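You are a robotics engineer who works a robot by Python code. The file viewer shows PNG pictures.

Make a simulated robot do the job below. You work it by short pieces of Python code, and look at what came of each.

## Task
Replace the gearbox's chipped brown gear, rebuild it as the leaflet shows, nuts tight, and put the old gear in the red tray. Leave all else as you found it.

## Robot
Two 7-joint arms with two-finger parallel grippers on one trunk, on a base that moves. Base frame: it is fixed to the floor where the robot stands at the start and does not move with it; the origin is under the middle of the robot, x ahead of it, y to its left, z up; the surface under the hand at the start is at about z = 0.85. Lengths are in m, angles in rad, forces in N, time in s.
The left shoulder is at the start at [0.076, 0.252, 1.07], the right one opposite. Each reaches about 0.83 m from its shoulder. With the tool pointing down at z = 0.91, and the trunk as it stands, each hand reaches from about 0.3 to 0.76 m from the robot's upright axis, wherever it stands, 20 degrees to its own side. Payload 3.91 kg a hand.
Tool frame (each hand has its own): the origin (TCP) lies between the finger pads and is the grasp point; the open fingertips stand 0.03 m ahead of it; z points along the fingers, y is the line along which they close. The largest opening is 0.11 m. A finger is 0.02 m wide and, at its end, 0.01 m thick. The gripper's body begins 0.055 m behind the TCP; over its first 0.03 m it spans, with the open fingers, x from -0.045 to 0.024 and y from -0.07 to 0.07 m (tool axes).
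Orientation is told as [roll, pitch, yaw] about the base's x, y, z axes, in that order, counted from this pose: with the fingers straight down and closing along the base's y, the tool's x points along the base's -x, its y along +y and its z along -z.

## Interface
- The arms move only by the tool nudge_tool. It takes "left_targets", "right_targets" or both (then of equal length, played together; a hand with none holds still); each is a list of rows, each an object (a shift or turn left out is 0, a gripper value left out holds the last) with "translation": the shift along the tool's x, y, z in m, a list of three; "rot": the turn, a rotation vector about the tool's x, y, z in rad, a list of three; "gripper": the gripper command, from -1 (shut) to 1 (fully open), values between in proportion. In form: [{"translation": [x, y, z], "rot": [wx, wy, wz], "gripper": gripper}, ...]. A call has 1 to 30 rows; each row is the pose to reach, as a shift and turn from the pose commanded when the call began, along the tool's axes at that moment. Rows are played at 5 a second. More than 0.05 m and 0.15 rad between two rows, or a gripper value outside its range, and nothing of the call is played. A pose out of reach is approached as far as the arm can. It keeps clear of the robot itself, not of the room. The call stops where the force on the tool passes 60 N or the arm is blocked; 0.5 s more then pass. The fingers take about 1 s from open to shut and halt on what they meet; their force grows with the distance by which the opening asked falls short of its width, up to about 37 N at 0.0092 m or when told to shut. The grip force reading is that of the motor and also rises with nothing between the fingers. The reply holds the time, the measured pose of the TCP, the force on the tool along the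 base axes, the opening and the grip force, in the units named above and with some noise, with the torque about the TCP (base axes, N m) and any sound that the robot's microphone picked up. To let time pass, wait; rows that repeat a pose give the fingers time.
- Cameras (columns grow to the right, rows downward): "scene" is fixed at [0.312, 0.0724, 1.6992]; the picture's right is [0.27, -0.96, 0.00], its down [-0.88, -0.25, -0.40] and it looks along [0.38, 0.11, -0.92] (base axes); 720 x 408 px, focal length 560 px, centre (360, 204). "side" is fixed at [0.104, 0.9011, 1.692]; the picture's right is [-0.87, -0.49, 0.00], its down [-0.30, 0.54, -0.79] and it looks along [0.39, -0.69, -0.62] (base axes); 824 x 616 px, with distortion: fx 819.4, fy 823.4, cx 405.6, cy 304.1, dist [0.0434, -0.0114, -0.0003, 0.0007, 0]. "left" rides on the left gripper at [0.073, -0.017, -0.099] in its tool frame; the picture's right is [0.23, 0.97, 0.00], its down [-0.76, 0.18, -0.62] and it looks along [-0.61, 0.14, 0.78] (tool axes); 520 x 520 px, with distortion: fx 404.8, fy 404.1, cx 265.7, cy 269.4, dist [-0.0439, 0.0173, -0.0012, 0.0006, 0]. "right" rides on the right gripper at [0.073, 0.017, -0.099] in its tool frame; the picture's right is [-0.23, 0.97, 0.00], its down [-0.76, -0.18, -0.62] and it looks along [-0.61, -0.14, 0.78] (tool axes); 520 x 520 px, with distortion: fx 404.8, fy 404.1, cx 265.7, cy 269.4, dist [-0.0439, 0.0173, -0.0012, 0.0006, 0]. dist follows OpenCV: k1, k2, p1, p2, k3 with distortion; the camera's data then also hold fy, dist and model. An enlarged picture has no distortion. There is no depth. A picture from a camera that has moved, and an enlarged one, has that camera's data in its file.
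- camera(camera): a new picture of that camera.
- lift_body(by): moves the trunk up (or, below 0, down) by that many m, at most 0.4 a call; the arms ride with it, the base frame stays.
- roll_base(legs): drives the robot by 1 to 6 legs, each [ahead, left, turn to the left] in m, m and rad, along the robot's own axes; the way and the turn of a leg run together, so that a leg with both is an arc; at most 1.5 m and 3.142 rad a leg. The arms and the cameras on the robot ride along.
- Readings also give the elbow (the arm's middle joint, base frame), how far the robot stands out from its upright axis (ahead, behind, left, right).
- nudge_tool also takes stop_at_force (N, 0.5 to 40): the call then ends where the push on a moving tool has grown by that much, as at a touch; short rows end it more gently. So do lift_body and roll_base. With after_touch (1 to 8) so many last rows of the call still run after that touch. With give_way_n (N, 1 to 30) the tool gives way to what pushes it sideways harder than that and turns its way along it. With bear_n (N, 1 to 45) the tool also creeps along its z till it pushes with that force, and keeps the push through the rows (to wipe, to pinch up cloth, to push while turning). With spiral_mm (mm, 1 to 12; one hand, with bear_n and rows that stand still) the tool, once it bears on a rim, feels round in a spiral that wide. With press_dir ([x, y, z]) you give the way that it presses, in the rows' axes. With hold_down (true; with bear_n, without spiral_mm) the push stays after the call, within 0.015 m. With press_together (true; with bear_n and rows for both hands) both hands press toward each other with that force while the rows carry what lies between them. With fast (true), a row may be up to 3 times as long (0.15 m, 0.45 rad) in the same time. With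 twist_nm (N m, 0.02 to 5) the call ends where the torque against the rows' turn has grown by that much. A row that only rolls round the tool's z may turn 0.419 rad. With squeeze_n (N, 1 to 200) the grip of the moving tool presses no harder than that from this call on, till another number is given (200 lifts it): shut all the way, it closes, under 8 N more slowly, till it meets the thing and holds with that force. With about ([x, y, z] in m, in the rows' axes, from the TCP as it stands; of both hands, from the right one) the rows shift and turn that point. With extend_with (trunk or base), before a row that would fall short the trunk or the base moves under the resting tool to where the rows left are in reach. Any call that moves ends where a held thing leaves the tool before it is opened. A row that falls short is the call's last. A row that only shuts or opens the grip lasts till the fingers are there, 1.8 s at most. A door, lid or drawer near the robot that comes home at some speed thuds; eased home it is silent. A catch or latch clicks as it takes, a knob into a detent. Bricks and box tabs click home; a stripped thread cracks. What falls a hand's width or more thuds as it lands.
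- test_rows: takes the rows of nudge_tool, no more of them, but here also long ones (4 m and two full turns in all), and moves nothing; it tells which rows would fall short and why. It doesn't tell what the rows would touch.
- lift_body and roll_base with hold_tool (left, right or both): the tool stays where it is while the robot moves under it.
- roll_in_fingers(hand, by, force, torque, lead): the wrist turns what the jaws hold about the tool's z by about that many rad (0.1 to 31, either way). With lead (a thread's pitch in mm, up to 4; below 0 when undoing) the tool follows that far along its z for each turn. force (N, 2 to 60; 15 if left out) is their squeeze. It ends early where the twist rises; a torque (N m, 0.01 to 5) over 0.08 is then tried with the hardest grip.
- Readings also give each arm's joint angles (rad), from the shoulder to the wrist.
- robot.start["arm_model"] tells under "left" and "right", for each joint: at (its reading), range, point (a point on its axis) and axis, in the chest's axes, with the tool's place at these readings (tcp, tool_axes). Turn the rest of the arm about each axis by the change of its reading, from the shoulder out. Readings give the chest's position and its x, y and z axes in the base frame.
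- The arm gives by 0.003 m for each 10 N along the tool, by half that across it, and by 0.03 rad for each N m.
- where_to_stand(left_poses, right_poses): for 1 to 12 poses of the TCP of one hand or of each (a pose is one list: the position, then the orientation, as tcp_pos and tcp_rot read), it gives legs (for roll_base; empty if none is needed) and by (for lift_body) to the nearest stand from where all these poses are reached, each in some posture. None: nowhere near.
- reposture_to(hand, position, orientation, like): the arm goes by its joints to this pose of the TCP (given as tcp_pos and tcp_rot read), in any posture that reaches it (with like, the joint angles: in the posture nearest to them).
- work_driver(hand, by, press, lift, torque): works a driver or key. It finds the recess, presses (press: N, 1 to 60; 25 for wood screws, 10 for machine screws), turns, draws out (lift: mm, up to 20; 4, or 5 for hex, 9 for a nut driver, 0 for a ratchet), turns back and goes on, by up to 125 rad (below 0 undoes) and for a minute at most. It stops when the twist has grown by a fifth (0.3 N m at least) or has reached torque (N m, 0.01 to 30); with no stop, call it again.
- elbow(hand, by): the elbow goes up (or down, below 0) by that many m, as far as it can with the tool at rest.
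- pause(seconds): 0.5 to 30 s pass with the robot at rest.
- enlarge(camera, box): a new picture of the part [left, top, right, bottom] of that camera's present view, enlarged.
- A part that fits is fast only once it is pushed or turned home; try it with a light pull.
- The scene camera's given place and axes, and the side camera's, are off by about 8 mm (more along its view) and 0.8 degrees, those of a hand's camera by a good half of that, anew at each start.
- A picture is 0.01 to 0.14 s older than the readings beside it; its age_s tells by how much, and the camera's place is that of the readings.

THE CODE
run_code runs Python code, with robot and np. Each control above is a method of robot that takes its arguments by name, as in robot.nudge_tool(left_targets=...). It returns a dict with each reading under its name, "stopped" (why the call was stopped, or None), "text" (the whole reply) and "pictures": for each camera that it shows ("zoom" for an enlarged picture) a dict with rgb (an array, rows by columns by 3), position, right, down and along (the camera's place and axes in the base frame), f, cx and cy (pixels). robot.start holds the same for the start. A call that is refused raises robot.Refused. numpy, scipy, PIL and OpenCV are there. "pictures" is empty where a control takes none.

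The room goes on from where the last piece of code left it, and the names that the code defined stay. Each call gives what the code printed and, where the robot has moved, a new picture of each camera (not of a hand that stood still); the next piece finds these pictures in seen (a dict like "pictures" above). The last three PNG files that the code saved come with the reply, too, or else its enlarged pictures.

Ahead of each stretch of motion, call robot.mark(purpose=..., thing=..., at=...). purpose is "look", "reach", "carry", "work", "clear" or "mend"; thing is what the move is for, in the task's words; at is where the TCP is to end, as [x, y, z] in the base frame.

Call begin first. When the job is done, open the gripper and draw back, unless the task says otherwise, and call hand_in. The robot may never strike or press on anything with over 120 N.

Request:
begin()

```text
The code runs in /workdir/runs/start0.
time_s: 0.0
left_tcp_pos: [0.4394, 0.3819, 1.0853]
left_tcp_rot: [0.0, -0.001, -0.001]
left_contact_force: [0.7, 0.2, -0.2]
left_moment: [0.01, -0.01, -0.04]
left_gripper_width: 0.1097
left_grasp_force: 0.0
left_joint angles: [0.194, 2.14, 0.639, 1.834, 2.136, -1.62, 0.559]
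left_elbow: [0.1664, 0.5244, 1.241]
right_tcp_pos: [0.4961, -0.0488, 1.066]
right_tcp_rot: [0.0, 0.001, 0.001]
right_contact_force: [-1.1, 0.0, 0.6]
right_moment: [-0.03, -0.01, -0.02]
right_gripper_width: 0.1099
right_grasp_force: 0.1
right_joint angles: [2.246, 0.257, -1.164, 1.536, 1.684, -2.011, 1.328]
right_elbow: [0.4004, -0.3121, 1.1242]
trunk travel left (down, up): [-0.333, 0.181]
robot x, y, heading: [0.0009, 0.0023, -0.002]
stands out: [0.541, 0.31, 0.603, 0.383]
chest position: [0.0585, 0.0003, 1.0808]
chest axes: [[0.8501, 0.0, -0.5266], [0.0, 1.0, 0.0], [0.5266, 0.0, 0.8501]]
at 0 s; pictures: scene, right, left, side
```

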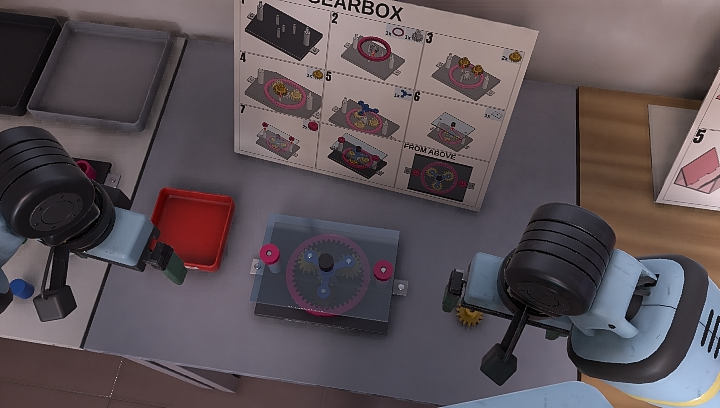

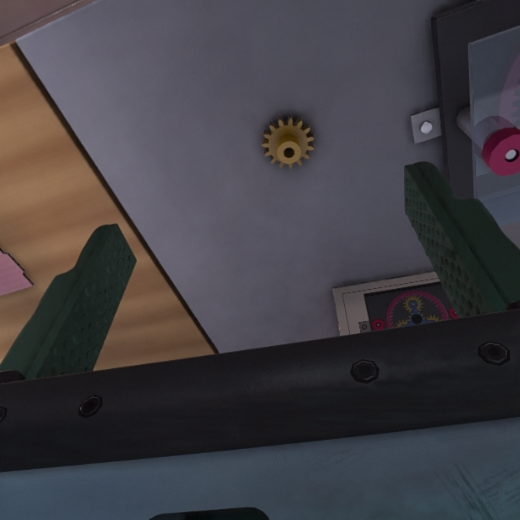

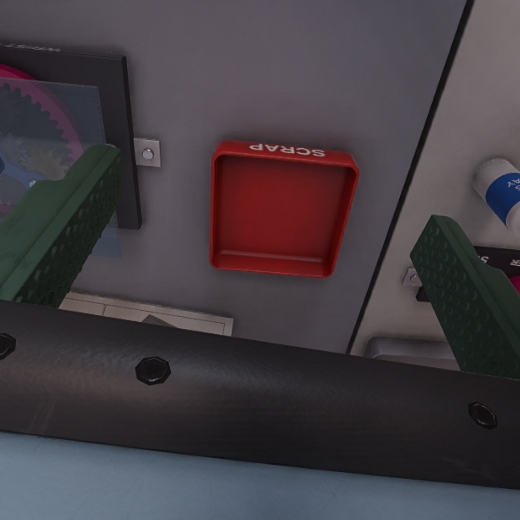

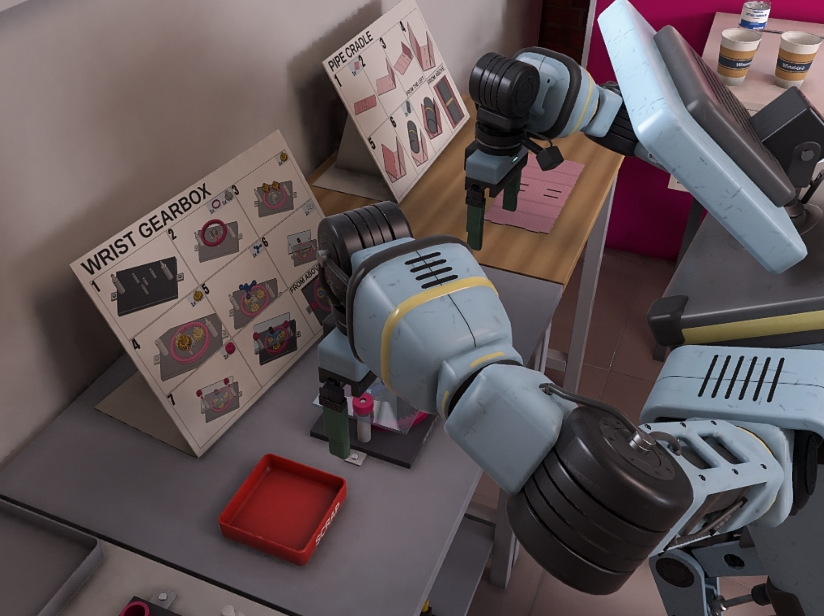

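```python
from PIL import Image
import cv2
def sv(p,name):
    Image.fromarray(np.asarray(p['rgb']).astype(np.uint8)).save(name)
print(robot.start.keys())
for n,b in [('a',[225,0,385,120]),('b',[380,10,540,130]),('c',[225,90,385,200])]:
    r=robot.enlarge(camera='scene',box=b); sv(r['pictures']['zoom'],n+'.png'); print(r['text'])
print({k:(v if k!='rgb' else v.shape) for k,v in r['pictures']['zoom'].items()})
```

```text
dict_keys(['stopped', 'text', 'time_s', 'left_tcp_pos', 'left_tcp_rot', 'left_contact_force', 'left_moment', 'left_gripper_width', 'left_grasp_force', 'left_joint angles', 'left_elbow', 'right_tcp_pos', 'right_tcp_rot', 'right_contact_force', 'right_moment', 'right_gripper_width', 'right_grasp_force', 'right_joint angles', 'right_elbow', 'trunk travel left (down, up)', 'robot x, y, heading', 'stands out', 'chest position', 'chest axes', 'pictures', 'arm_model'])
3.40 times; it has an f, cx and cy of its own
3.40 times; it has an f, cx and cy of its own
3.71 times; it has an f, cx and cy of its own
{'position': array([0.312 , 0.0724, 1.6992]), 'right': array([ 0.2683, -0.9633,  0.    ]), 'down': array([-0.8834, -0.246 , -0.3988]), 'along': array([ 0.3842,  0.107 , -0.917 ]), 'f': 2078.9, 'cx': 564.0, 'cy': 422.8, 'age_s': 0.048, 'rgb': (408, 720, 3)}
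at 0 s; pictures: a.png, b.png, c.png
```

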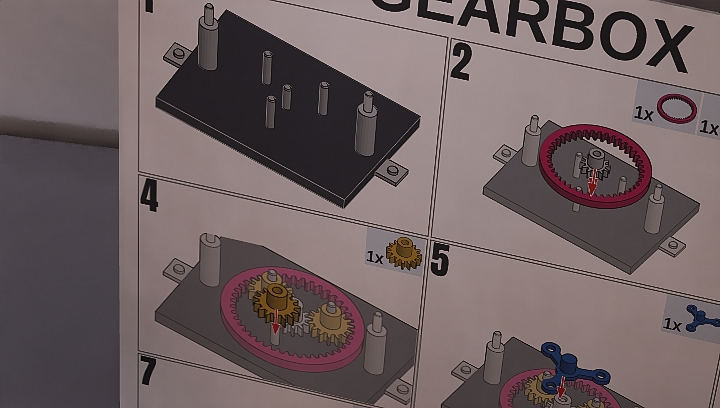

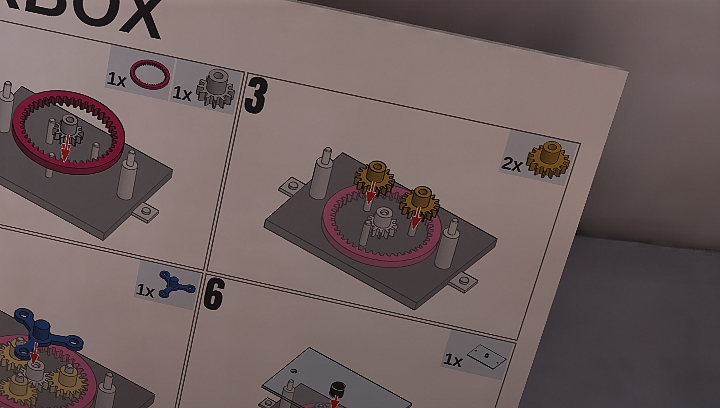

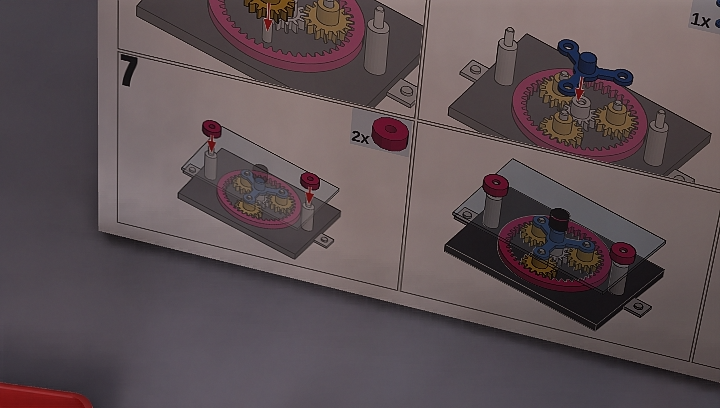

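```python
Z={}
def zoom(cam,b,n):
    r=robot.enlarge(camera=cam,box=b); p=r['pictures']['zoom']; Z[n]=p; sv(p,n+'.png'); return p
zoom('scene',[380,105,520,205],'a')
zoom('scene',[235,210,425,340],'g0')
zoom('scene',[280,232,375,322],'g1')
```

```text
at 0 s; pictures: a.png, g0.png, g1.png
```

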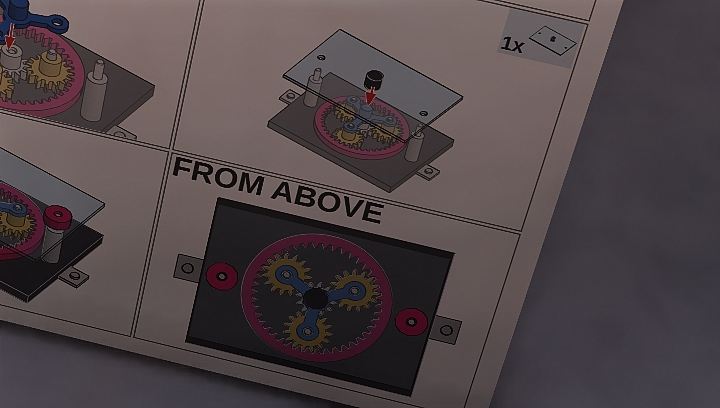

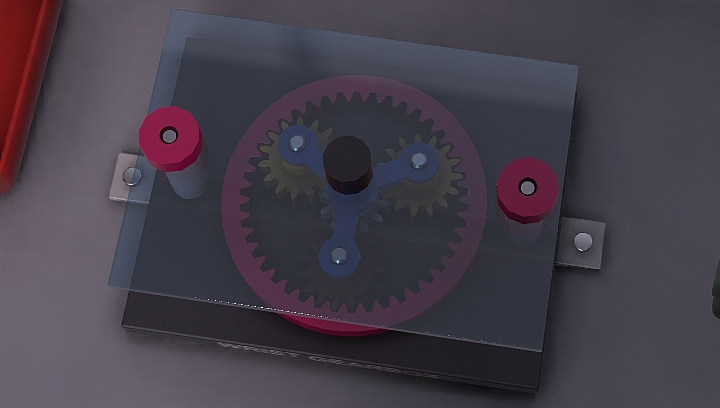

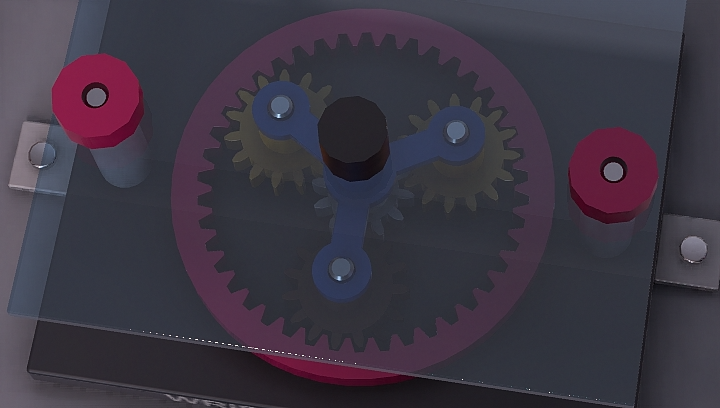

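```python
zoom('side',[300,370,450,480],'s0')
zoom('right',[400,60,520,200],'r0')
zoom('right',[245,100,335,190],'r1')
for k,p in robot.start['pictures'].items(): print(k,{kk:(v if kk!='rgb' else v.shape) for kk,v in p.items()})
print(robot.start['arm_model'])
```

```text
scene {'position': array([0.312 , 0.0724, 1.6992]), 'right': array([ 0.2683, -0.9633,  0.    ]), 'down': array([-0.8834, -0.246 , -0.3988]), 'along': array([ 0.3842,  0.107 , -0.917 ]), 'f': 560.5, 'cx': 360.0, 'cy': 204.0, 'age_s': 0.048, 'rgb': (408, 720, 3)}
right {'position': array([ 0.4231, -0.032 ,  1.1631]), 'right': array([0.2273, 0.9738, 0.0016]), 'down': array([ 0.7614, -0.1788,  0.6232]), 'along': array([ 0.6071, -0.1403, -0.7821]), 'f': 404.8, 'cx': 265.7, 'cy': 269.4, 'fy': 404.1, 'dist': array([-0.0439,  0.0173, -0.0012,  0.0006,  0.    ]), 'model': 'radial', 'age_s': 0.02, 'rgb': (520, 520, 3)}
left {'position': array([0.3664, 0.3647, 1.1839]), 'right': array([-2.278e-01,  9.737e-01, -6.000e-04]), 'down': array([0.7598, 0.1782, 0.6253]), 'along': array([ 0.609 ,  0.142 , -0.7804]), 'f': 404.8, 'cx': 265.7, 'cy': 269.4, 'fy': 404.1, 'dist': array([-0.0439,  0.0173, -0.0012,  0.0006,  0.    ]), 'model': 'radial', 'age_s': 0.037, 'rgb': (520, 520, 3)}
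side {'position': array([0.104 , 0.9011, 1.692 ]), 'right': array([-0.8699, -0.4933,  0.    ]), 'down': array([-0.3041,  0.5362, -0.7874]), 'along': array([ 0.3884, -0.685 , -0.6164]), 'f': 819.4, 'cx': 405.6, 'cy': 304.1, 'fy': 823.4, 'dist': array([ 0.0434, -0.0114, -0.0003,  0.0007,  0.    ]), 'model': 'radial', 'age_s': 0.015, 'rgb': (616, 824, 3)}
{'left': {'at': [0.19356, 2.13995, 0.63966, 1.83399, 2.13611, -1.61949, 0.5592], 'range': [[-1.15192, 2.96706], [-0.40143, 2.56563], [-2.56563, 2.56563], [0.03491, 2.51327], [-2.86234, 2.86234], [-2.00713, 2.00713], [-3.00197, 3.00197]], 'point': [[0.02, 0.182, 0.0], [0.02, 0.252, 0.0], [0.0097, 0.3361, 0.0528], [0.0062, 0.5227, 0.1954], [0.0768, 0.4925, 0.2638], [0.2218, 0.3819, 0.3657], [0.2508, 0.3819, 0.3189]], 'axis': [[0.0, -1.0, 0.0], [0.9813, 0.0, 0.1923], [0.1036, -0.8424, -0.5288], [0.7157, 0.4323, -0.5484], [-0.6938, 0.5297, -0.4879], [-0.4506, -0.8478, -0.2797], [-0.5274, 0.0, 0.8496]], 'slides': [False, False, False, False, False, False, False], 'tcp': [0.322, 0.3819, 0.2042], 'tool_axes': [[-0.8496, -0.0003, -0.5274], [-0.0002, 1.0, -0.0001], [0.5274, 0.0, -0.8496]]}, 'right': {'at': [2.24711, 0.25726, -1.16379, 1.53537, 1.68407, -2.00992, 1.32785], 'range': [[-1.15192, 2.96706], [-0.40143, 2.56563], [-2.56563, 2.56563], [0.03491, 2.51327], [-2.86234, 2.86234], [-2.00713, 2.00713], [-3.00197, 3.00197]], 'point': [[0.02, -0.182, 0.0], [0.02, -0.252, 0.0], [0.0953, -0.2774, 0.0604], [0.269, -0.31, 0.2151], [0.2879, -0.2322, 0.2796], [0.2798, -0.0487, 0.379], [0.3088, -0.0487, 0.3323]], 'axis': [[0.0, -1.0, 0.0], [0.6259, 0.0, -0.7799], [0.7542, -0.2544, 0.6053], [-0.6533, -0.3829, 0.6531], [-0.0389, 0.8785, 0.4762], [0.8251, -0.2406, 0.5112], [0.5267, 0.0, -0.8501]], 'slides': [False, False, False, False, False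, False, False], 'tcp': [0.3799, -0.0487, 0.2175], 'tool_axes': [[-0.8501, 0.0001, -0.5267], [0.0001, 1.0, 0.0001], [0.5267, 0.0, -0.8501]]}}
at 0 s; pictures: s0.png, r0.png, r1.png
```

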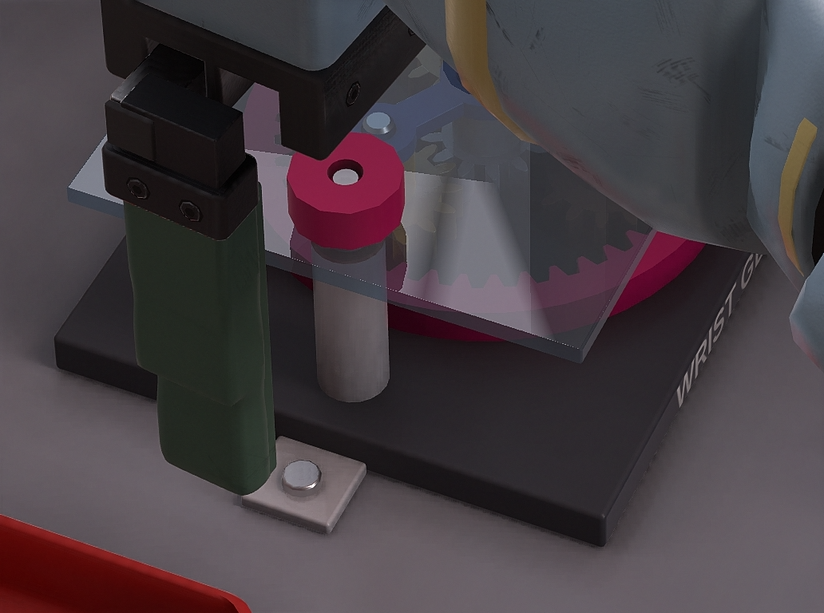

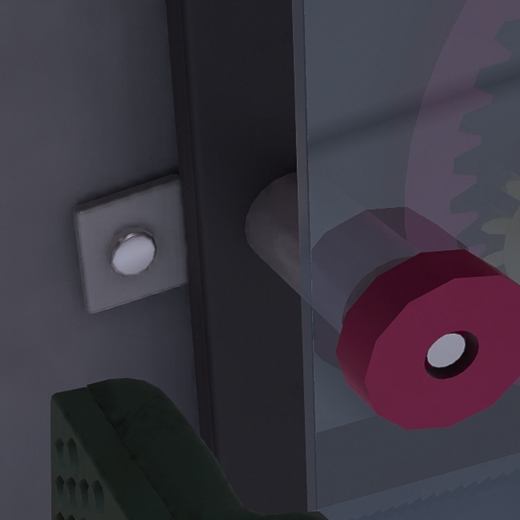

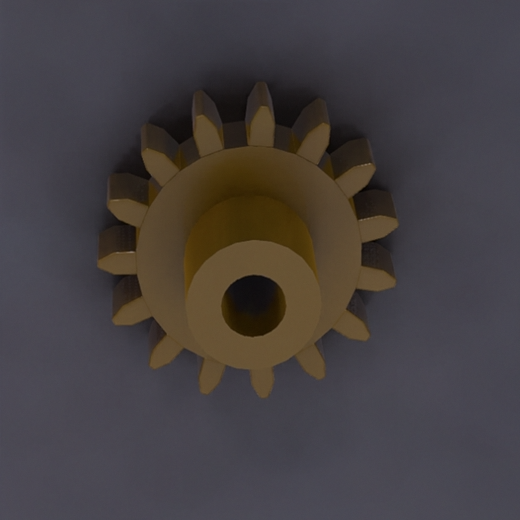

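```python
zoom('left',[0,30,180,270],'l0')
zoom('side',[140,260,320,440],'s1')
zoom('side',[70,130,330,330],'s2')
```

```text
at 0 s; pictures: l0.png, s1.png, s2.png
```

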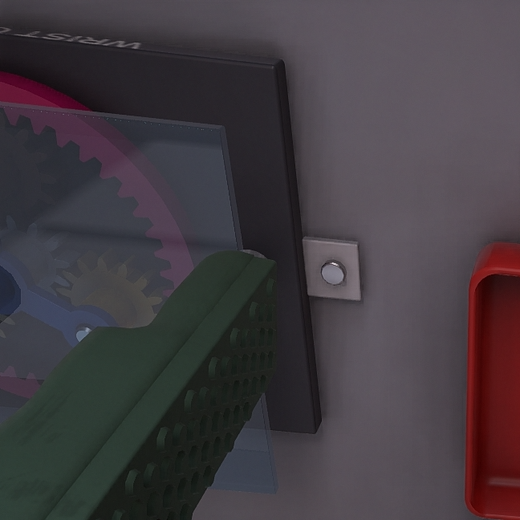

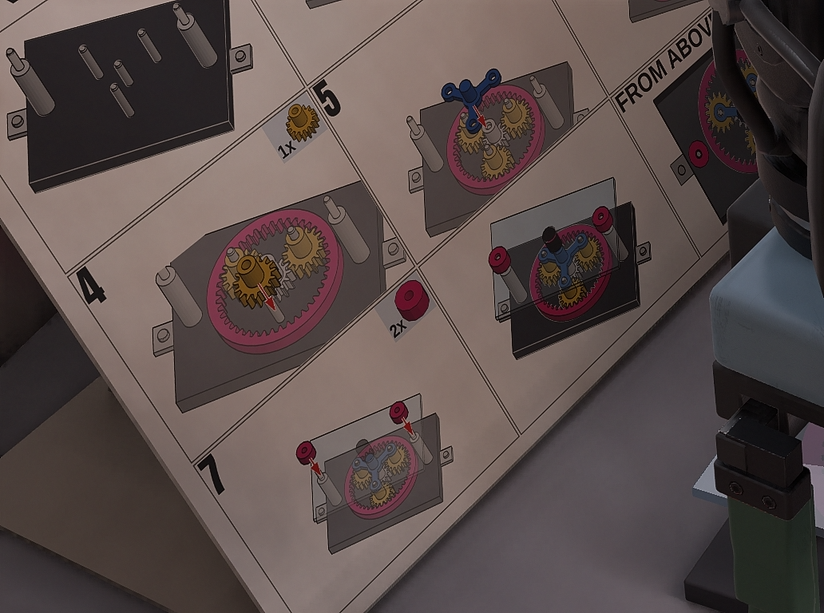

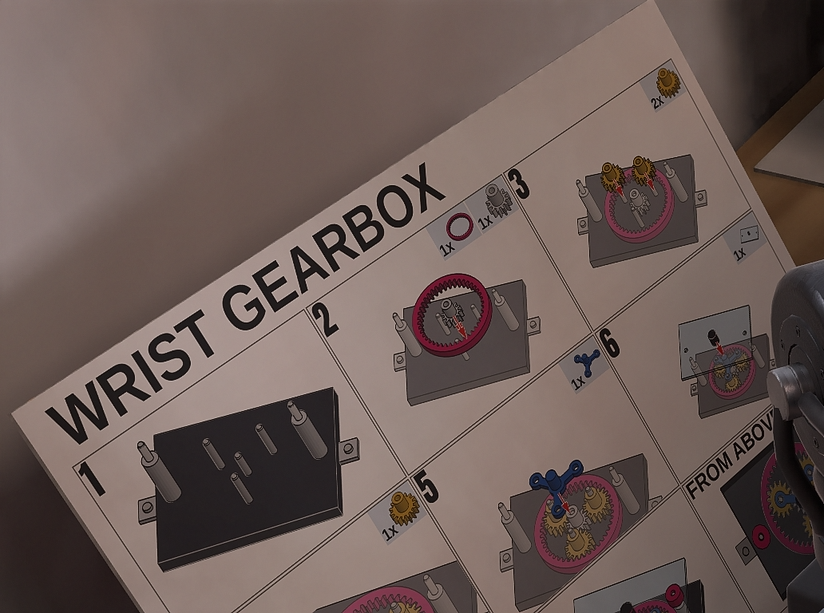

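```python
from scipy.spatial.transform import Rotation as Rot
from scipy.optimize import least_squares
np.set_printoptions(precision=4,suppress=True,linewidth=160)
CAM={'g0':'scene','g1':'scene','s0':'side','r0':'right','r1':'right','l0':'left'}
for k in ['scene','side','left','right']:
    Z[k+'0']=robot.start['pictures'][k]; CAM[k+'0']=k
def zoom(cam,b,n,save=True):
    r=robot.enlarge(camera=cam,box=[int(round(x)) for x in b]); p=r['pictures']['zoom']; Z[n]=p; CAM[n]=cam
    if save: sv(p,n+'.png')
    return p
def norm(p,uv):
    K=np.array([[p['f'],0,p['cx']],[0,p.get('fy',p['f']),p['cy']],[0,0,1]])
    d=np.array(p.get('dist',np.zeros(5)),float)
    return cv2.undistortPoints(np.array(uv,float).reshape(-1,1,2),K,d).reshape(-1,2)
CAL={k:np.zeros(6) for k in ['scene','side','left','right']}
def pose(n,cal=None):
    p=Z[n]; c=(cal or CAL)[CAM[n]]
    R=np.c_[p['right'],p['down'],p['along']]; U,_,V=np.linalg.svd(R); R=U@V
    return np.array(p['position'])+R@c[:3], R@Rot.from_rotvec(c[3:]).as_matrix()
def ray(n,uv):
    o,R=pose(n); x=norm(Z[n],uv)[0]; d=R@np.r_[x,1]; return o,d/np.linalg.norm(d)
def onz(n,uv,z):
    o,d=ray(n,uv); return o+d*(z-o[2])/d[2]
def proj(n,P,cal=None):
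    o,R=pose(n,cal); p=Z[n]; q=(np.atleast_2d(P)-o)@R
    x=q[:,0]/q[:,2]; y=q[:,1]/q[:,2]
    if 'dist' in p:
        k1,k2,p1,p2,k3=p['dist']; r2=x*x+y*y; s=1+k1*r2+k2*r2*r2
        x,y=x*s+2*p1*x*y+p2*(r2+2*x*x), y*s+p1*(r2+2*y*y)+2*p2*x*y
    return np.c_[p['f']*x+p['cx'],p.get('fy',p['f'])*y+p['cy']]
def tri(obs):
    A=np.zeros((3,3));b=np.zeros(3)
    for n,uv in obs:
        o,d=ray(n,uv); M=np.eye(3)-np.outer(d,d); A+=M;b+=M@o
    P=np.linalg.solve(A,b)
    return P,[float(np.linalg.norm(np.cross(P-ray(n,uv)[0],ray(n,uv)[1]))) for n,uv in obs]
OBS={'tabR':[('g1',(693,249)),('r0',(134,253))],
'tabL':[('g1',(41,154)),('s0',(301,474)),('l0',(333,273))],
'studR':[('g1',(613,172)),('r0',(446,350))],
'studL':[('g1',(95,97)),('s0',(345,177))],
'pinBL':[('g1',(281,105)),('s0',(377,121))],
'covNL':[('g0',(108,286)),('s0',(583,350)),('l0',(224,127))],
'covFL':[('g0',(173,10)),('s0',(67,188)),('l0',(275,492))],
'baseNL':[('g0',(122,325)),('s0',(604,517)),('l0',(279,64))],
}
for k,o in OBS.items(): print(k,*tri(o))
print(onz('r1',(254,305),0.875),onz('scene0',(468,314),0.87))
zoom('scene',[435,285,505,335],'g2');zoom('scene',[140,175,250,285],'g3');zoom('side',[205,440,365,575],'s3')
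```

```text
tabR [0.5568 0.0707 0.8395] [0.004521458280166954, 0.004521458280166915]
tabL [0.5208 0.2975 0.8632] [0.002878625080129405, 0.0035639971477955295, 0.0023185015637858914]
studR [0.554  0.1011 0.915 ] [0.0051970306609305985, 0.005197030660930646]
studL [0.5249 0.2666 0.937 ] [0.002523033965706058, 0.002523033965705963]
pinBL [0.5486 0.2157 0.9011] [0.0024684374965553376, 0.002468437496555216]
covNL [0.4556 0.2753 0.9198] [0.003287855572047176, 0.0035436222380378374, 0.0028206497444915285]
covFL [0.5898 0.2909 0.9194] [0.0021753597477457243, 0.0036473209375518212, 0.0028858492127013047]
baseNL [0.4491 0.2762 0.8667] [0.003281267793914247, 0.0036224515030759074, 0.0029967617553864436]
[ 0.5427 -0.0417  0.875 ] [ 0.5307 -0.0333  0.87  ]
at 0 s; pictures: g2.png, g3.png, s3.png
```

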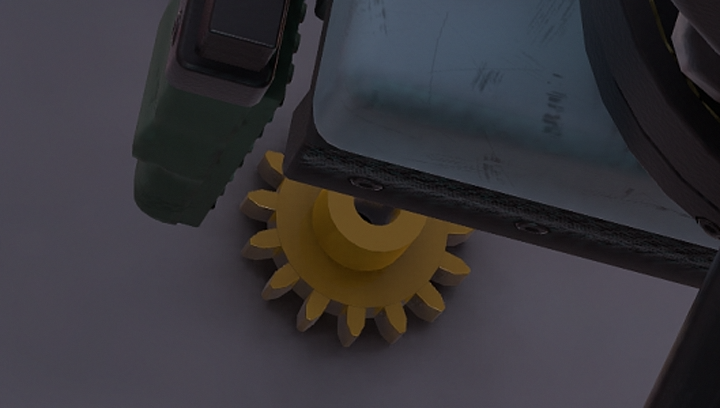

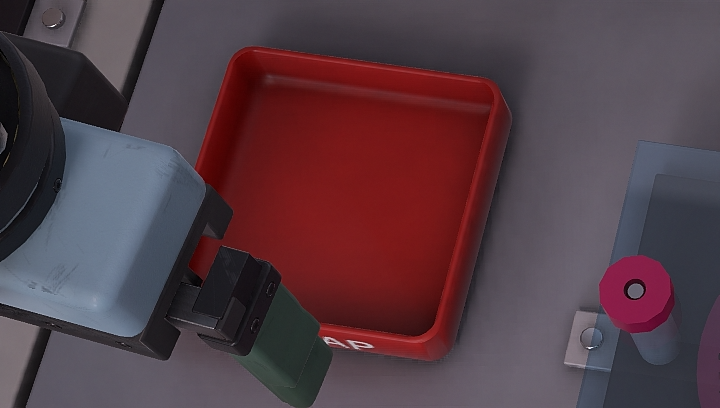

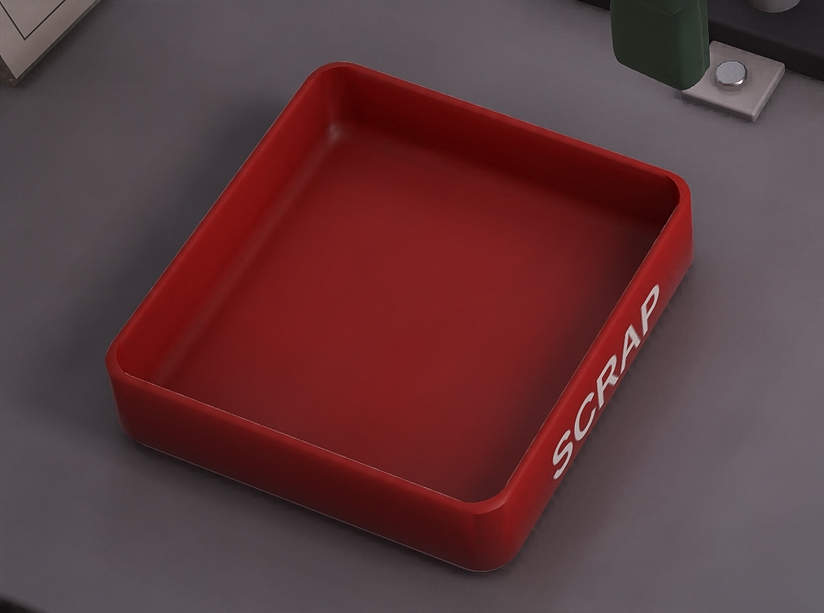

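```python
R0=np.diag([-1.,1,-1])
def Rtool(rpy): return Rot.from_euler('xyz',rpy).as_matrix()@R0
ST=robot.start
def tcp(h,s=None):
    s=s or ST; return np.array(s[h+'_tcp_pos']),Rtool(s[h+'_tcp_rot'])
def draw(n,pts,out,col=(255,255,0),gain=1.0,r=3):
    im=np.clip(Z[n]['rgb'].astype(float)*gain,0,255).astype(np.uint8).copy()
    for u in proj(n,pts):
        if np.all(np.abs(u)<5000): cv2.circle(im,(int(round(u[0]*16)),int(round(u[1]*16))),r*16,col,1,cv2.LINE_AA,4)
    Image.fromarray(im).save(out); return im
print(ST['left_tcp_pos'],ST['left_tcp_rot'],ST['left_gripper_width'])
ims=[]
for h,boxes in [('right',[[30,200,190,360],[380,140,520,280]]),('left',[[10,125,160,275],[380,195,520,335]])]:
    p,R=tcp(h)
    pts=np.array([p+R@[x,y,0.03] for x in(-.01,.01) for y in(-.055,.055)])
    row=[]
    for i,b in enumerate(boxes):
        n=f'f{h}{i}'; zoom(h,b,n,False); row.append(draw(n,pts,'tmp.jpg',gain=2.2))
    Image.fromarray(np.hstack(row)).save(f'f{h}.png')
```

```text
[0.4394, 0.3819, 1.0853] [0.0, -0.001, -0.001] 0.1097
at 0 s; pictures: fright.png, fleft.png
```

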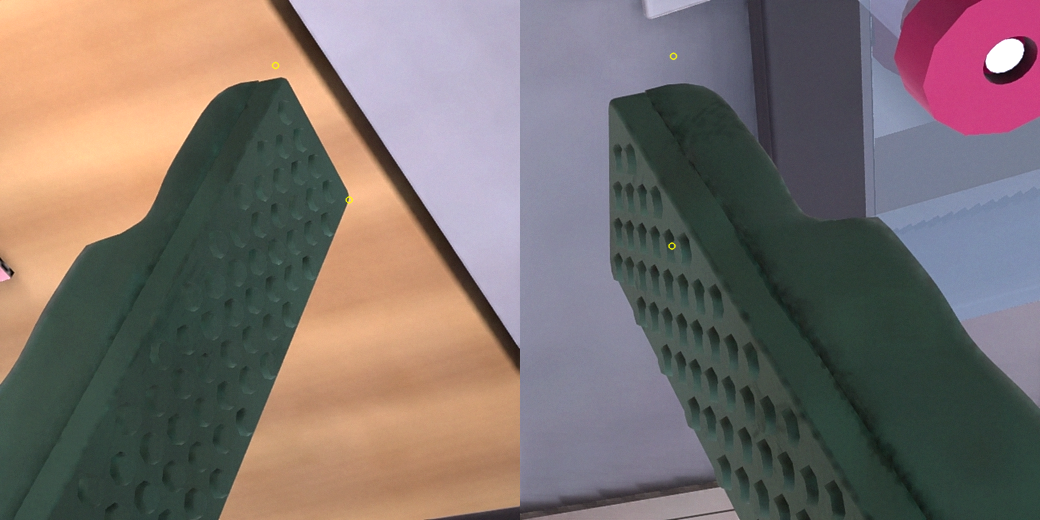

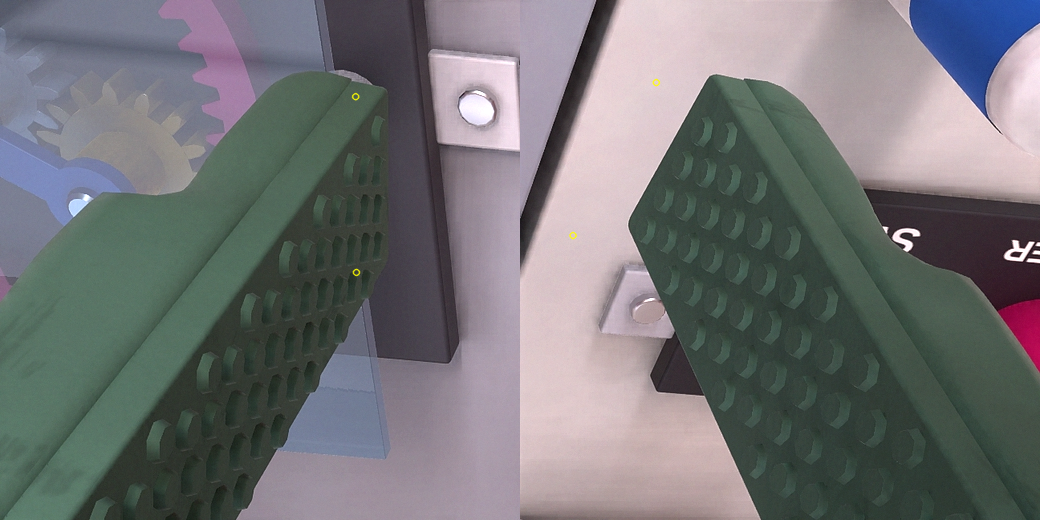

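```python
TP={}  # tool pose per picture for finger marks
for h in ['left','right']:
    for i in (0,1): TP[f'f{h}{i}']=tcp(h)+(0.11,)
FOBS=[('fright0',(285,77),1,-1),('fright0',(350,198),-1,-1),('fright1',(89,101),1,1),('fright1',(90,273),-1,1),
('fleft0',(387,88),1,-1),('fleft0',(387,266),-1,-1),('fleft1',(191,73),1,1),('fleft1',(108,226),-1,1)]
OBS['spare']=[('r1',(254,305)),('g2',(377,203))]
OBS['tabLc1']=[('g3',(564,364)),('s3',(756,112)),('l0',(359,242))]
OBS['tabRc1']=[('g0',(601,268)),('r0',(75,211))]
OBS['tabRc2']=[('g0',(606,223)),('r0',(88,313))]
OBS['baseFL']=[('g0',(186,37)),('s0',(55,336)),('l0',(315,433))]
OBS['baseNR']=[('g0',(538,387)),('right0',(435,14))]
OBS['covNR']=[('g0',(543,350)),('right0',(469,41))]
SAMEZ=[['tabL','tabR'],['studL','studR'],['tabLc1','tabRc1','tabRc2'],['baseNL','baseFL','baseNR'],['covNL','covFL','covNR']]
PRI={'tabLc1':(np.array([0,0,0.853]),np.array([1e3,1e3,0.004]))}
GRP={}  # picture -> pose group with own small error
def ba(verbose=True):
    global CAL,PT
    names=list(OBS); cams=list(CAL)
    x0=np.r_[np.concatenate([CAL[c] for c in cams]),0,0,0,np.concatenate([tri(OBS[k])[0] for k in names])]
    def un(x):
        cal={c:x[6*i:6*i+6] for i,c in enumerate(cams)}
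        return cal,x[24:27],{k:x[27+3*i:30+3*i] for i,k in enumerate(names)}
    def res(x,lab=None):
        cal,fg,P=un(x); r=[]
        for c in cams:
            s=[.006,.006,.012,.01,.01,.01] if c in('scene','side') else [.003,.003,.006,.006,.006,.006]
            r+=list(cal[c]/s)
        r+=list(fg/[.0007,.0007,.0007])
        for n,uv,sx,sy in FOBS:
            p,R,w=TP[n]; Q=p+R@[sx*(.01+fg[0]),sy*(w/2+fg[1]),.03+fg[2]]
            e=(proj(n,Q,cal)[0]-uv)/Z[n]['f']/0.003; r+=list(e)
            if lab is not None: lab.append(('finger',n,e))
        for k in names:
            for n,uv in OBS[k]:
                s=np.hypot(1.0/Z[n]['f'],0.0002 if CAM[n] in('scene','side') else 0.0012)
                e=(proj(n,P[k],cal)[0]-uv)/Z[n]['f']/s; r+=list(e)
                if lab is not None: lab.append((k,n,e))
        for g in SAMEZ:
            g=[k for k in g if k in P]
            r+=[(P[k][2]-P[g[0]][2])/0.0003 for k in g[1:]]
        for k,(m,s) in PRI.items(): r+=list((P[k]-m)/s)
        return np.array(r)
    s=least_squares(res,x0,x_scale=0.001,loss='soft_l1',f_scale=2)
    CAL,fg,PT=un(s.x); cov=np.linalg.inv(s.jac.T@s.jac); sd=np.sqrt(np.diag(cov))
    if verbose:
        for c in cams: print(c,CAL[c])
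        print('fg',fg,'cost',s.cost)
        for i,k in enumerate(names): print(k,PT[k],sd[27+3*i:30+3*i])
        lab=[];res(s.x,lab)
        for l in lab:
            if np.abs(l[2]).max()>2: print('  big',l)
ba()
def topview(n,z,x0,x1,y0,y1,res=0.001,gain=1.0):
    xs=np.arange(x1,x0,-res); ys=np.arange(y1,y0,-res)
    X,Y=np.meshgrid(xs,ys,indexing='ij'); uv=proj(n,np.c_[X.ravel(),Y.ravel(),np.full(X.size,z)]).astype(np.float32).reshape(X.shape+(2,))
    im=cv2.remap(np.asarray(Z[n]['rgb']).astype(np.uint8),uv[...,0],uv[...,1],cv2.INTER_CUBIC)
    return np.clip(im*gain,0,255).astype(np.uint8)
def grid(im,x0,x1,y0,y1,res,step):
    for x in np.arange(np.ceil(x0/step)*step,x1,step):
        r=int(round((x1-x)/res)); cv2.line(im,(0,r),(im.shape[1],r),(0,255,0),1); cv2.putText(im,f'{x:.2f}',(2,r-2),0,0.4,(255,255,0))
    for y in np.arange(np.ceil(y0/step)*step,y1,step):
        c=int(round((y1-y)/res)); cv2.line(im,(c,0),(c,im.shape[0]),(0,255,0),1); cv2.putText(im,f'{y:.2f}',(c+2,12),0,0.4,(255,255,0))
    return im
Image.fromarray(grid(topview('scene0',0.853,0.33,0.95,-0.35,0.65,gain=1.4),0.33,0.95,-0.35,0.65,0.001,0.1)).save('top.png')
```

```text
scene [ 0.0036 -0.0018  0.0018 -0.0003  0.0021  0.0127]
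side [-0.0014  0.0014 -0.0059 -0.0021  0.0018  0.0011]
left [-0.0039 -0.      0.0031 -0.0025 -0.0042  0.0037]
right [ 0.003  -0.0011 -0.0096 -0.0022 -0.001  -0.0107]
fg [-0.0002 -0.     -0.    ] cost 15.473514139022534
tabR [0.5505 0.0693 0.8547] [0.0015 0.0009 0.0023]
tabL [0.5257 0.2947 0.8547] [0.0014 0.001  0.0023]
studR [0.5478 0.0991 0.9285] [0.0013 0.0008 0.002 ]
studL [0.5293 0.2646 0.9285] [0.0013 0.0009 0.002 ]
pinBL [0.5528 0.2131 0.8921] [0.0014 0.0009 0.0022]
covNL [0.4594 0.2724 0.9124] [0.0012 0.0008 0.0021]
covFL [0.5952 0.2874 0.9123] [0.0015 0.001  0.0021]
baseNL [0.4527 0.2738 0.8592] [0.0012 0.0009 0.0023]
spare [ 0.5333 -0.0382  0.8908] [0.0025 0.0009 0.0056]
tabLc1 [0.5122 0.3025 0.8524] [0.0014 0.001  0.0023]
tabRc1 [0.54   0.0577 0.8524] [0.0015 0.0009 0.0023]
tabRc2 [0.5631 0.0604 0.8524] [0.0016 0.0009 0.0023]
baseFL [0.6015 0.2903 0.8592] [0.0016 0.0011 0.0023]
baseNR [0.4743 0.0734 0.8591] [0.0014 0.0009 0.0023]
covNR [0.4812 0.075  0.9124] [0.0013 0.0008 0.0021]
  big ('baseNR', 'right0', array([1.1311, 2.2219]))
at 0 s; pictures: top.png
```

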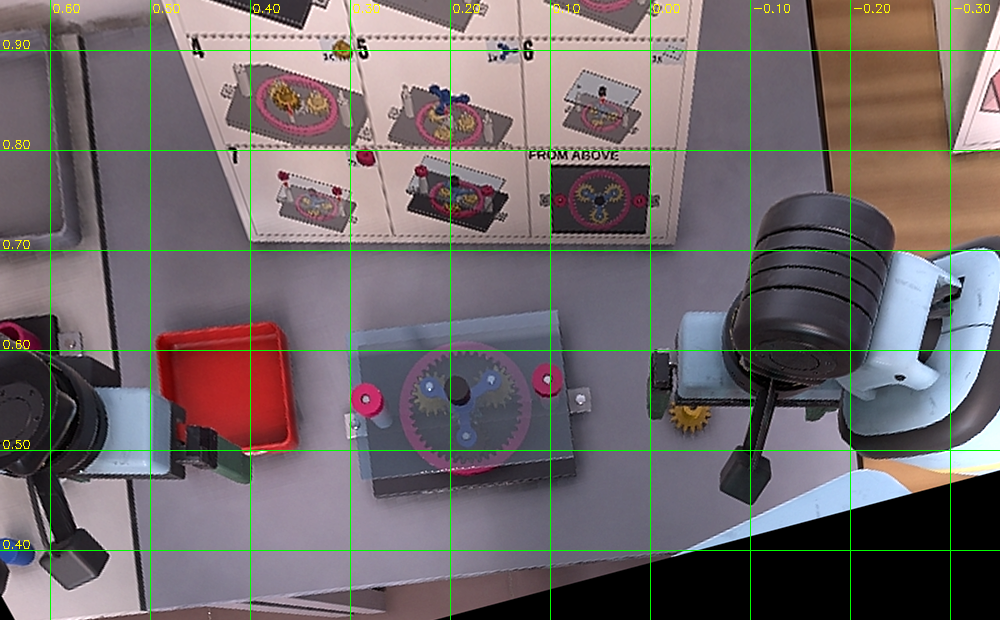

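```python
from scipy.spatial.transform import Slerp
GR={'left':1.0,'right':1.0}
def g_of(w): return float(np.clip(w/0.11*2-1,-1,1))
def upd(r,show=True,h=None):
    global ST
    ST={**ST,**{k:v for k,v in r.items()}}
    if show:
        for hh in ([h] if h else ['left','right']):
            print(hh,'t',r.get('time_s'),'pos',r.get(hh+'_tcp_pos'),'rot',r.get(hh+'_tcp_rot'),'F',r.get(hh+'_contact_force'),'M',r.get(hh+'_moment'),'w',r.get(hh+'_gripper_width'),'gf',r.get(hh+'_grasp_force'),'q',r.get(hh+'_joint angles'))
        print('  stopped:',r['stopped'],'|',[l for l in r['text'].split('\n') if not l.startswith(('left_','right_','time_s','trunk travel','robot x','stands out','chest'))])
    return r
def path(h,wps,yaw=None,w=None,step=0.04,rstep=0.13,blend=0.03,n=None,rp=(0,0),span=(0,1),wspan=(0,1)):
    p0,Rc=tcp(h); P=[p0]+[np.array(x,float) for x in wps]
    pts=[P[0]]
    for i in range(1,len(P)-1):
        a,b,c=P[i-1],P[i],P[i+1]; la,lc=np.linalg.norm(a-b),np.linalg.norm(c-b)
        A=b+(a-b)/la*min(blend,la/2); C=b+(c-b)/lc*min(blend,lc/2)
        pts+=[(1-t)**2*A+2*t*(1-t)*b+t*t*C for t in np.linspace(0,1,12)]
    pts=np.array(pts+[P[-1]]); s=np.r_[0,np.cumsum(np.linalg.norm(np.diff(pts,axis=0),axis=1))]+np.arange(len(pts))*1e-9
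    rv=np.zeros(3) if yaw is None else Rot.from_matrix(Rc.T@Rtool([rp[0],rp[1],yaw])).as_rotvec()
    if n is None: n=int(max(2,np.ceil(1.3*s[-1]/step),np.ceil(1.3*np.linalg.norm(rv)/rstep/(span[1]-span[0]))))
    n=min(n,30)
    t=np.linspace(0,1,401); v=np.minimum(1,np.minimum(t,1-t)/0.22); u=np.cumsum(v); u/=u[-1]
    rows=[]
    for k in range(1,n+1):
        f=np.interp(k/n,t,u); q=np.array([np.interp(f*s[-1],s,pts[:,j]) for j in range(3)])
        fr=np.clip((f-span[0])/(span[1]-span[0]),0,1); fw=np.clip((f-wspan[0])/(wspan[1]-wspan[0]),0,1)
        row={'translation':(Rc.T@(q-p0)).tolist(),'rot':(rv*fr).tolist()}
        if w is not None: row['gripper']=float(GR[h]+(g_of(w)-GR[h])*fw)
        rows.append(row)
    return rows
def play(h,rows,show=True,**kw):
    r=robot.nudge_tool(**{h+'_targets':rows},**kw)
    for row in rows:
        if 'gripper' in row: GR[h]=row['gripper']
    return upd(r,show,h)
def go(h,wps,yaw=None,w=None,kw={},**k): return play(h,path(h,wps,yaw,w,**k),**kw)
def test(h,poses):
    p0,Rc=tcp(h)
    rows=[{'translation':(Rc.T@(np.array(p[:3])-p0)).tolist(),'rot':Rot.from_matrix(Rc.T@Rtool([0,0,p[3]])).as_rotvec().tolist()} for p in poses]
    print(h,robot.test_rows(**{h+'_targets':rows})['text'])
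test('right',[(0.548,0.099,1.0,0.11),(0.548,0.099,0.945,0.11),(0.548,0.099,0.945,1.0),(0.548,0.099,0.945,1.7),(0.548,0.099,0.945,-0.8),(0.548,0.099,0.99,0.11),(0.46,0.02,0.99,0.11),(0.46,0.02,0.885,0.11),(0.46,0.02,1.0,0.11),(0.538,0.182,1.0,0.11),(0.538,0.182,0.945,0.11),(0.538,0.182,1.02,0.11),(0.5,-0.3,1.05,0.11)])
test('left',[(0.529,0.265,1.0,0.11),(0.529,0.265,0.945,0.11),(0.529,0.265,0.945,1.0),(0.529,0.265,0.945,1.7),(0.529,0.265,0.945,-0.8),(0.529,0.265,0.945,-1.5),(0.538,0.182,0.92,0.11),(0.504,0.178,0.90,0.11),(0.504,0.178,1.0,0.11),(0.56,0.42,1.0,0.11),(0.56,0.42,0.9,0.11),(0.42,0.36,0.9,0.11)])
zoom('scene',[245,232,305,282],'g4');zoom('side',[335,385,405,450],'s4');zoom('scene',[350,92,390,128],'a')
```

```text
right right hand would fall short: row 10, 11, 12, 13 (row 10: the arm would meet the robot's body; short by 0.068 m and 0.0 rad; another posture of the arm reaches the last pose; with extend_with the robot looks for a place from which the rows are in reach)
left every row is in reach
at 0 s; pictures: scene, side, g4.png, s4.png, a.png
```

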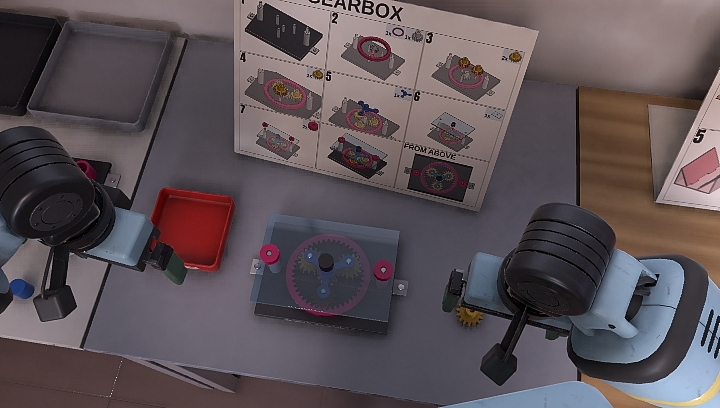

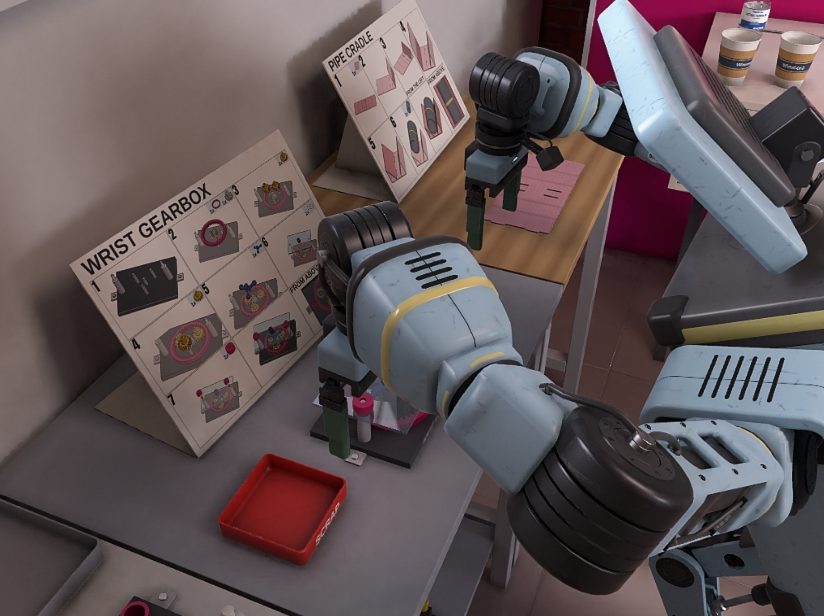

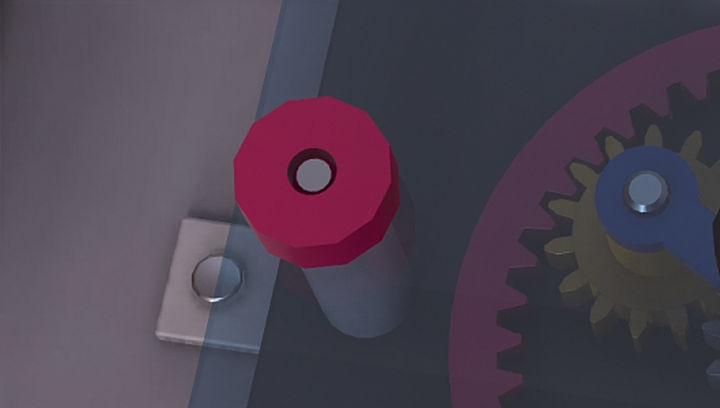

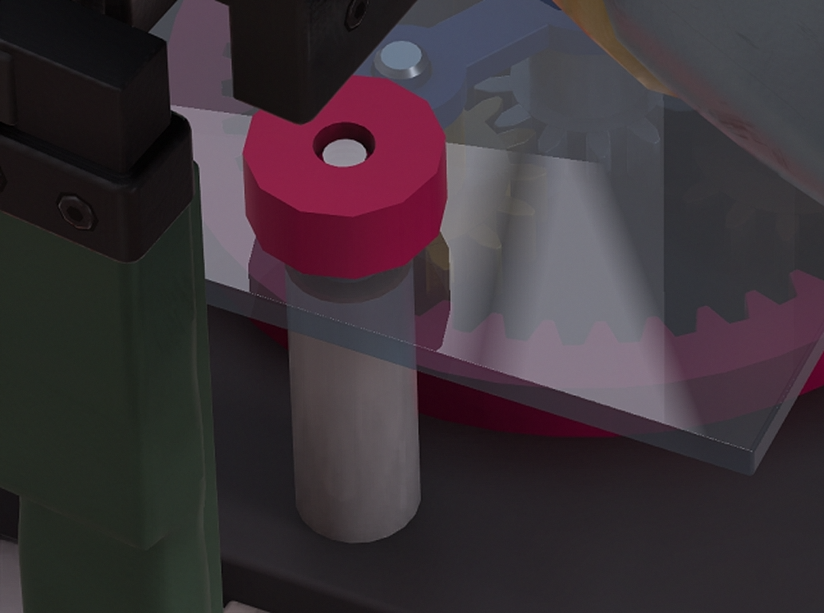

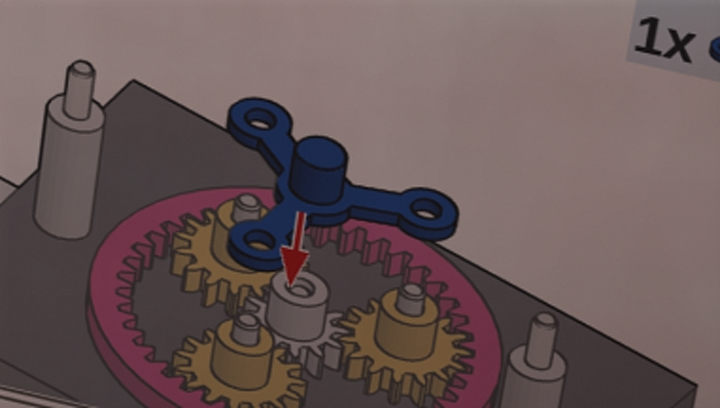

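```python
test('right',[(0.548,0.099,1.0,0.11),(0.538,0.182,0.99,0.11),(0.538,0.182,0.945,0.11)])
test('right',[(0.548,0.099,1.0,0.6),(0.538,0.182,0.99,1.2),(0.538,0.182,0.945,1.2)])
test('left',[(0.538,0.182,1.0,0.11),(0.548,0.099,0.99,0.11),(0.548,0.099,0.945,0.11),(0.548,0.099,0.99,0.11),(0.533,-0.038,0.98,0.11),(0.533,-0.038,0.895,0.11)])
test('left',[(0.538,0.182,1.0,0.11),(0.64,-0.075,1.0,0.),(0.64,-0.075,0.885,0.)])
test('left',[(0.538,0.182,1.0,0.11),(0.41,0.40,1.0,0.11),(0.41,0.40,0.885,0.11),(0.41,0.40,1.0,0.11),(0.42,0.25,0.99,0.11),(0.42,0.25,0.885,0.11),(0.42,0.25,0.99,0.11),(0.42,0.12,0.99,0.11),(0.42,0.12,0.885,0.11)])
print(robot.where_to_stand(left_poses=[[0.533,-0.038,0.895,0,0,0.11],[0.533,-0.038,0.97,0,0,0.11],[0.56,0.42,0.9,0,0,0.11]],right_poses=[[0.538,0.182,0.945,0,0,0.11],[0.538,0.182,1.0,0,0,0.11]])['text'])
```

```text
right right hand would fall short: row 2, 3 (row 2: the arm would meet the robot's body; short by 0.082 m and 0.0 rad; no clear posture reaches the last pose from here; it does with the base 0.071 m ahead and 0.071 to the left; it does with the tool turned by [0.524, 0.052, 0.0] rad about the base axes; with extend_with the robot looks for a place from which the rows are in reach)
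right right hand would fall short: row 2, 3 (row 2: the arm would meet the robot's body; short by 0.077 m and 0.559 rad; no clear posture reaches the last pose from here; it does with the base 0.071 m ahead and 0.071 to the left; it does with the tool turned by [0.489, -0.192, 0.0] rad about the base axes; with extend_with the robot looks for a place from which the rows are in reach)
left left hand would fall short: row 2, 3, 4, 5, 6 (row 2: joint 2 at its end (1 is at the shoulder); short by 0.064 m and 0.0 rad; the last pose is in reach with the trunk moved by 0.05 m; with extend_with the robot looks for a place from which the rows are in reach)
left left hand would fall short: row 2, 3 (row 2: joint 2 at its end (1 is at the shoulder); short by 0.26 m and 0.105 rad; no clear posture reaches the last pose from here; it does with the base 0.071 m ahead and -0.071 to the left; it does with the tool turned by [-0.367, -0.367, 0.0] rad about the base axes; with extend_with the robot looks for a place from which the rows are in reach)
left every row is in reach
legs: [[0.15, 0.075, 0.0]]
by: 0.1
at 0 s; pictures: scene, side
```

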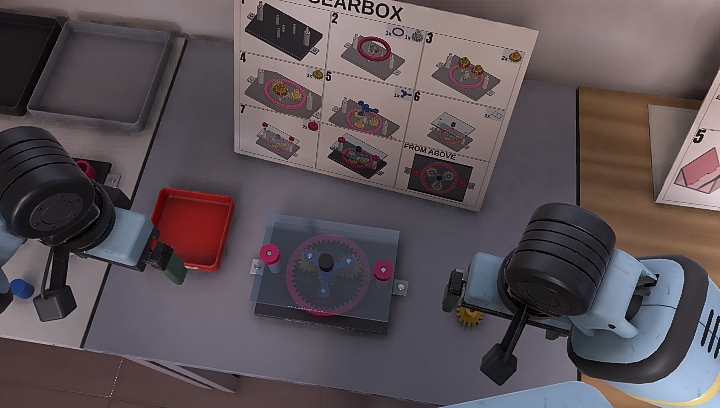

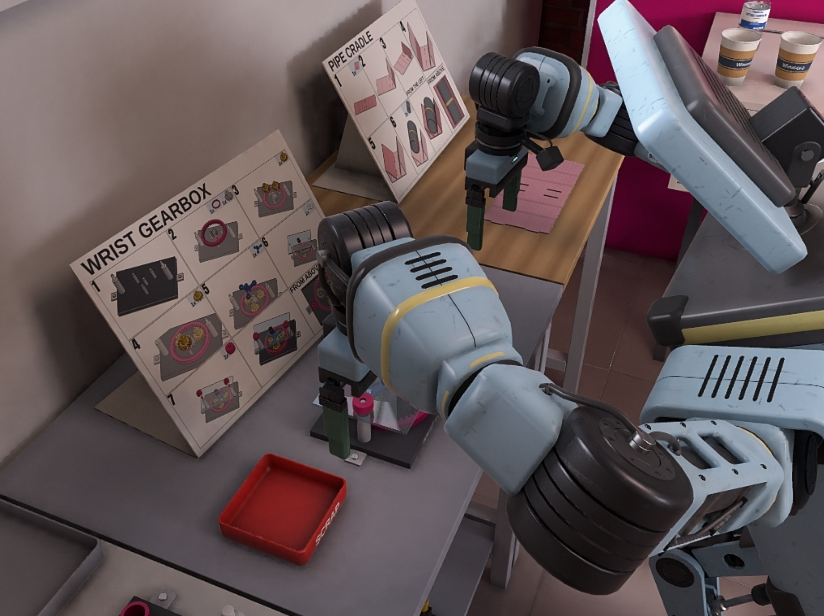

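```python
for s in (0.22,0.24):
    L=[(0.548,0.099,1.0,0.11),(0.548,0.099,0.945,0.11),(0.425,0.115,0.99,0.11),(0.425,0.115,0.88,0.11),(0.529,0.265,0.945,0.11),(0.41,0.40,1.0,0.11),(0.41,0.40,0.885,0.11),(0.455,0.015,0.98,0.11),(0.455,0.015,0.885,0.11),(0.545,0.41,0.98,0.11),(0.545,0.41,0.895,0.11),(0.533,-0.038,0.99,0.11),(0.533,-0.038,0.89,0.11)]
    test('left',[(x,y+s,z,a) for x,y,z,a in L])
for uv in [(510,570),(693,262),(125,440)]: print('tray foot',onz('s3',uv,0.85))
for uv in [(497,512),(690,185),(108,365),(330,63)]: print('tray rim',onz('s3',uv,0.88))
for uv in [(85,347),(300,383),(430,405)]: print('edge',onz('scene0',uv,0.85))
zoom('side',[480,250,824,616],'a')
```

```text
left every row is in reach
left every row is in reach
tray foot [0.4875 0.4629 0.85  ]
tray foot [0.5    0.3557 0.85  ]
tray foot [0.6003 0.4805 0.85  ]
tray rim [0.4865 0.4663 0.88  ]
tray rim [0.5009 0.3534 0.88  ]
tray rim [0.6016 0.4794 0.88  ]
tray rim [0.6142 0.3665 0.88  ]
edge [0.3424 0.5028 0.85  ]
edge [0.3753 0.1782 0.85  ]
edge [ 0.394  -0.0102  0.85  ]
at 0 s; pictures: scene, side, a.png
```

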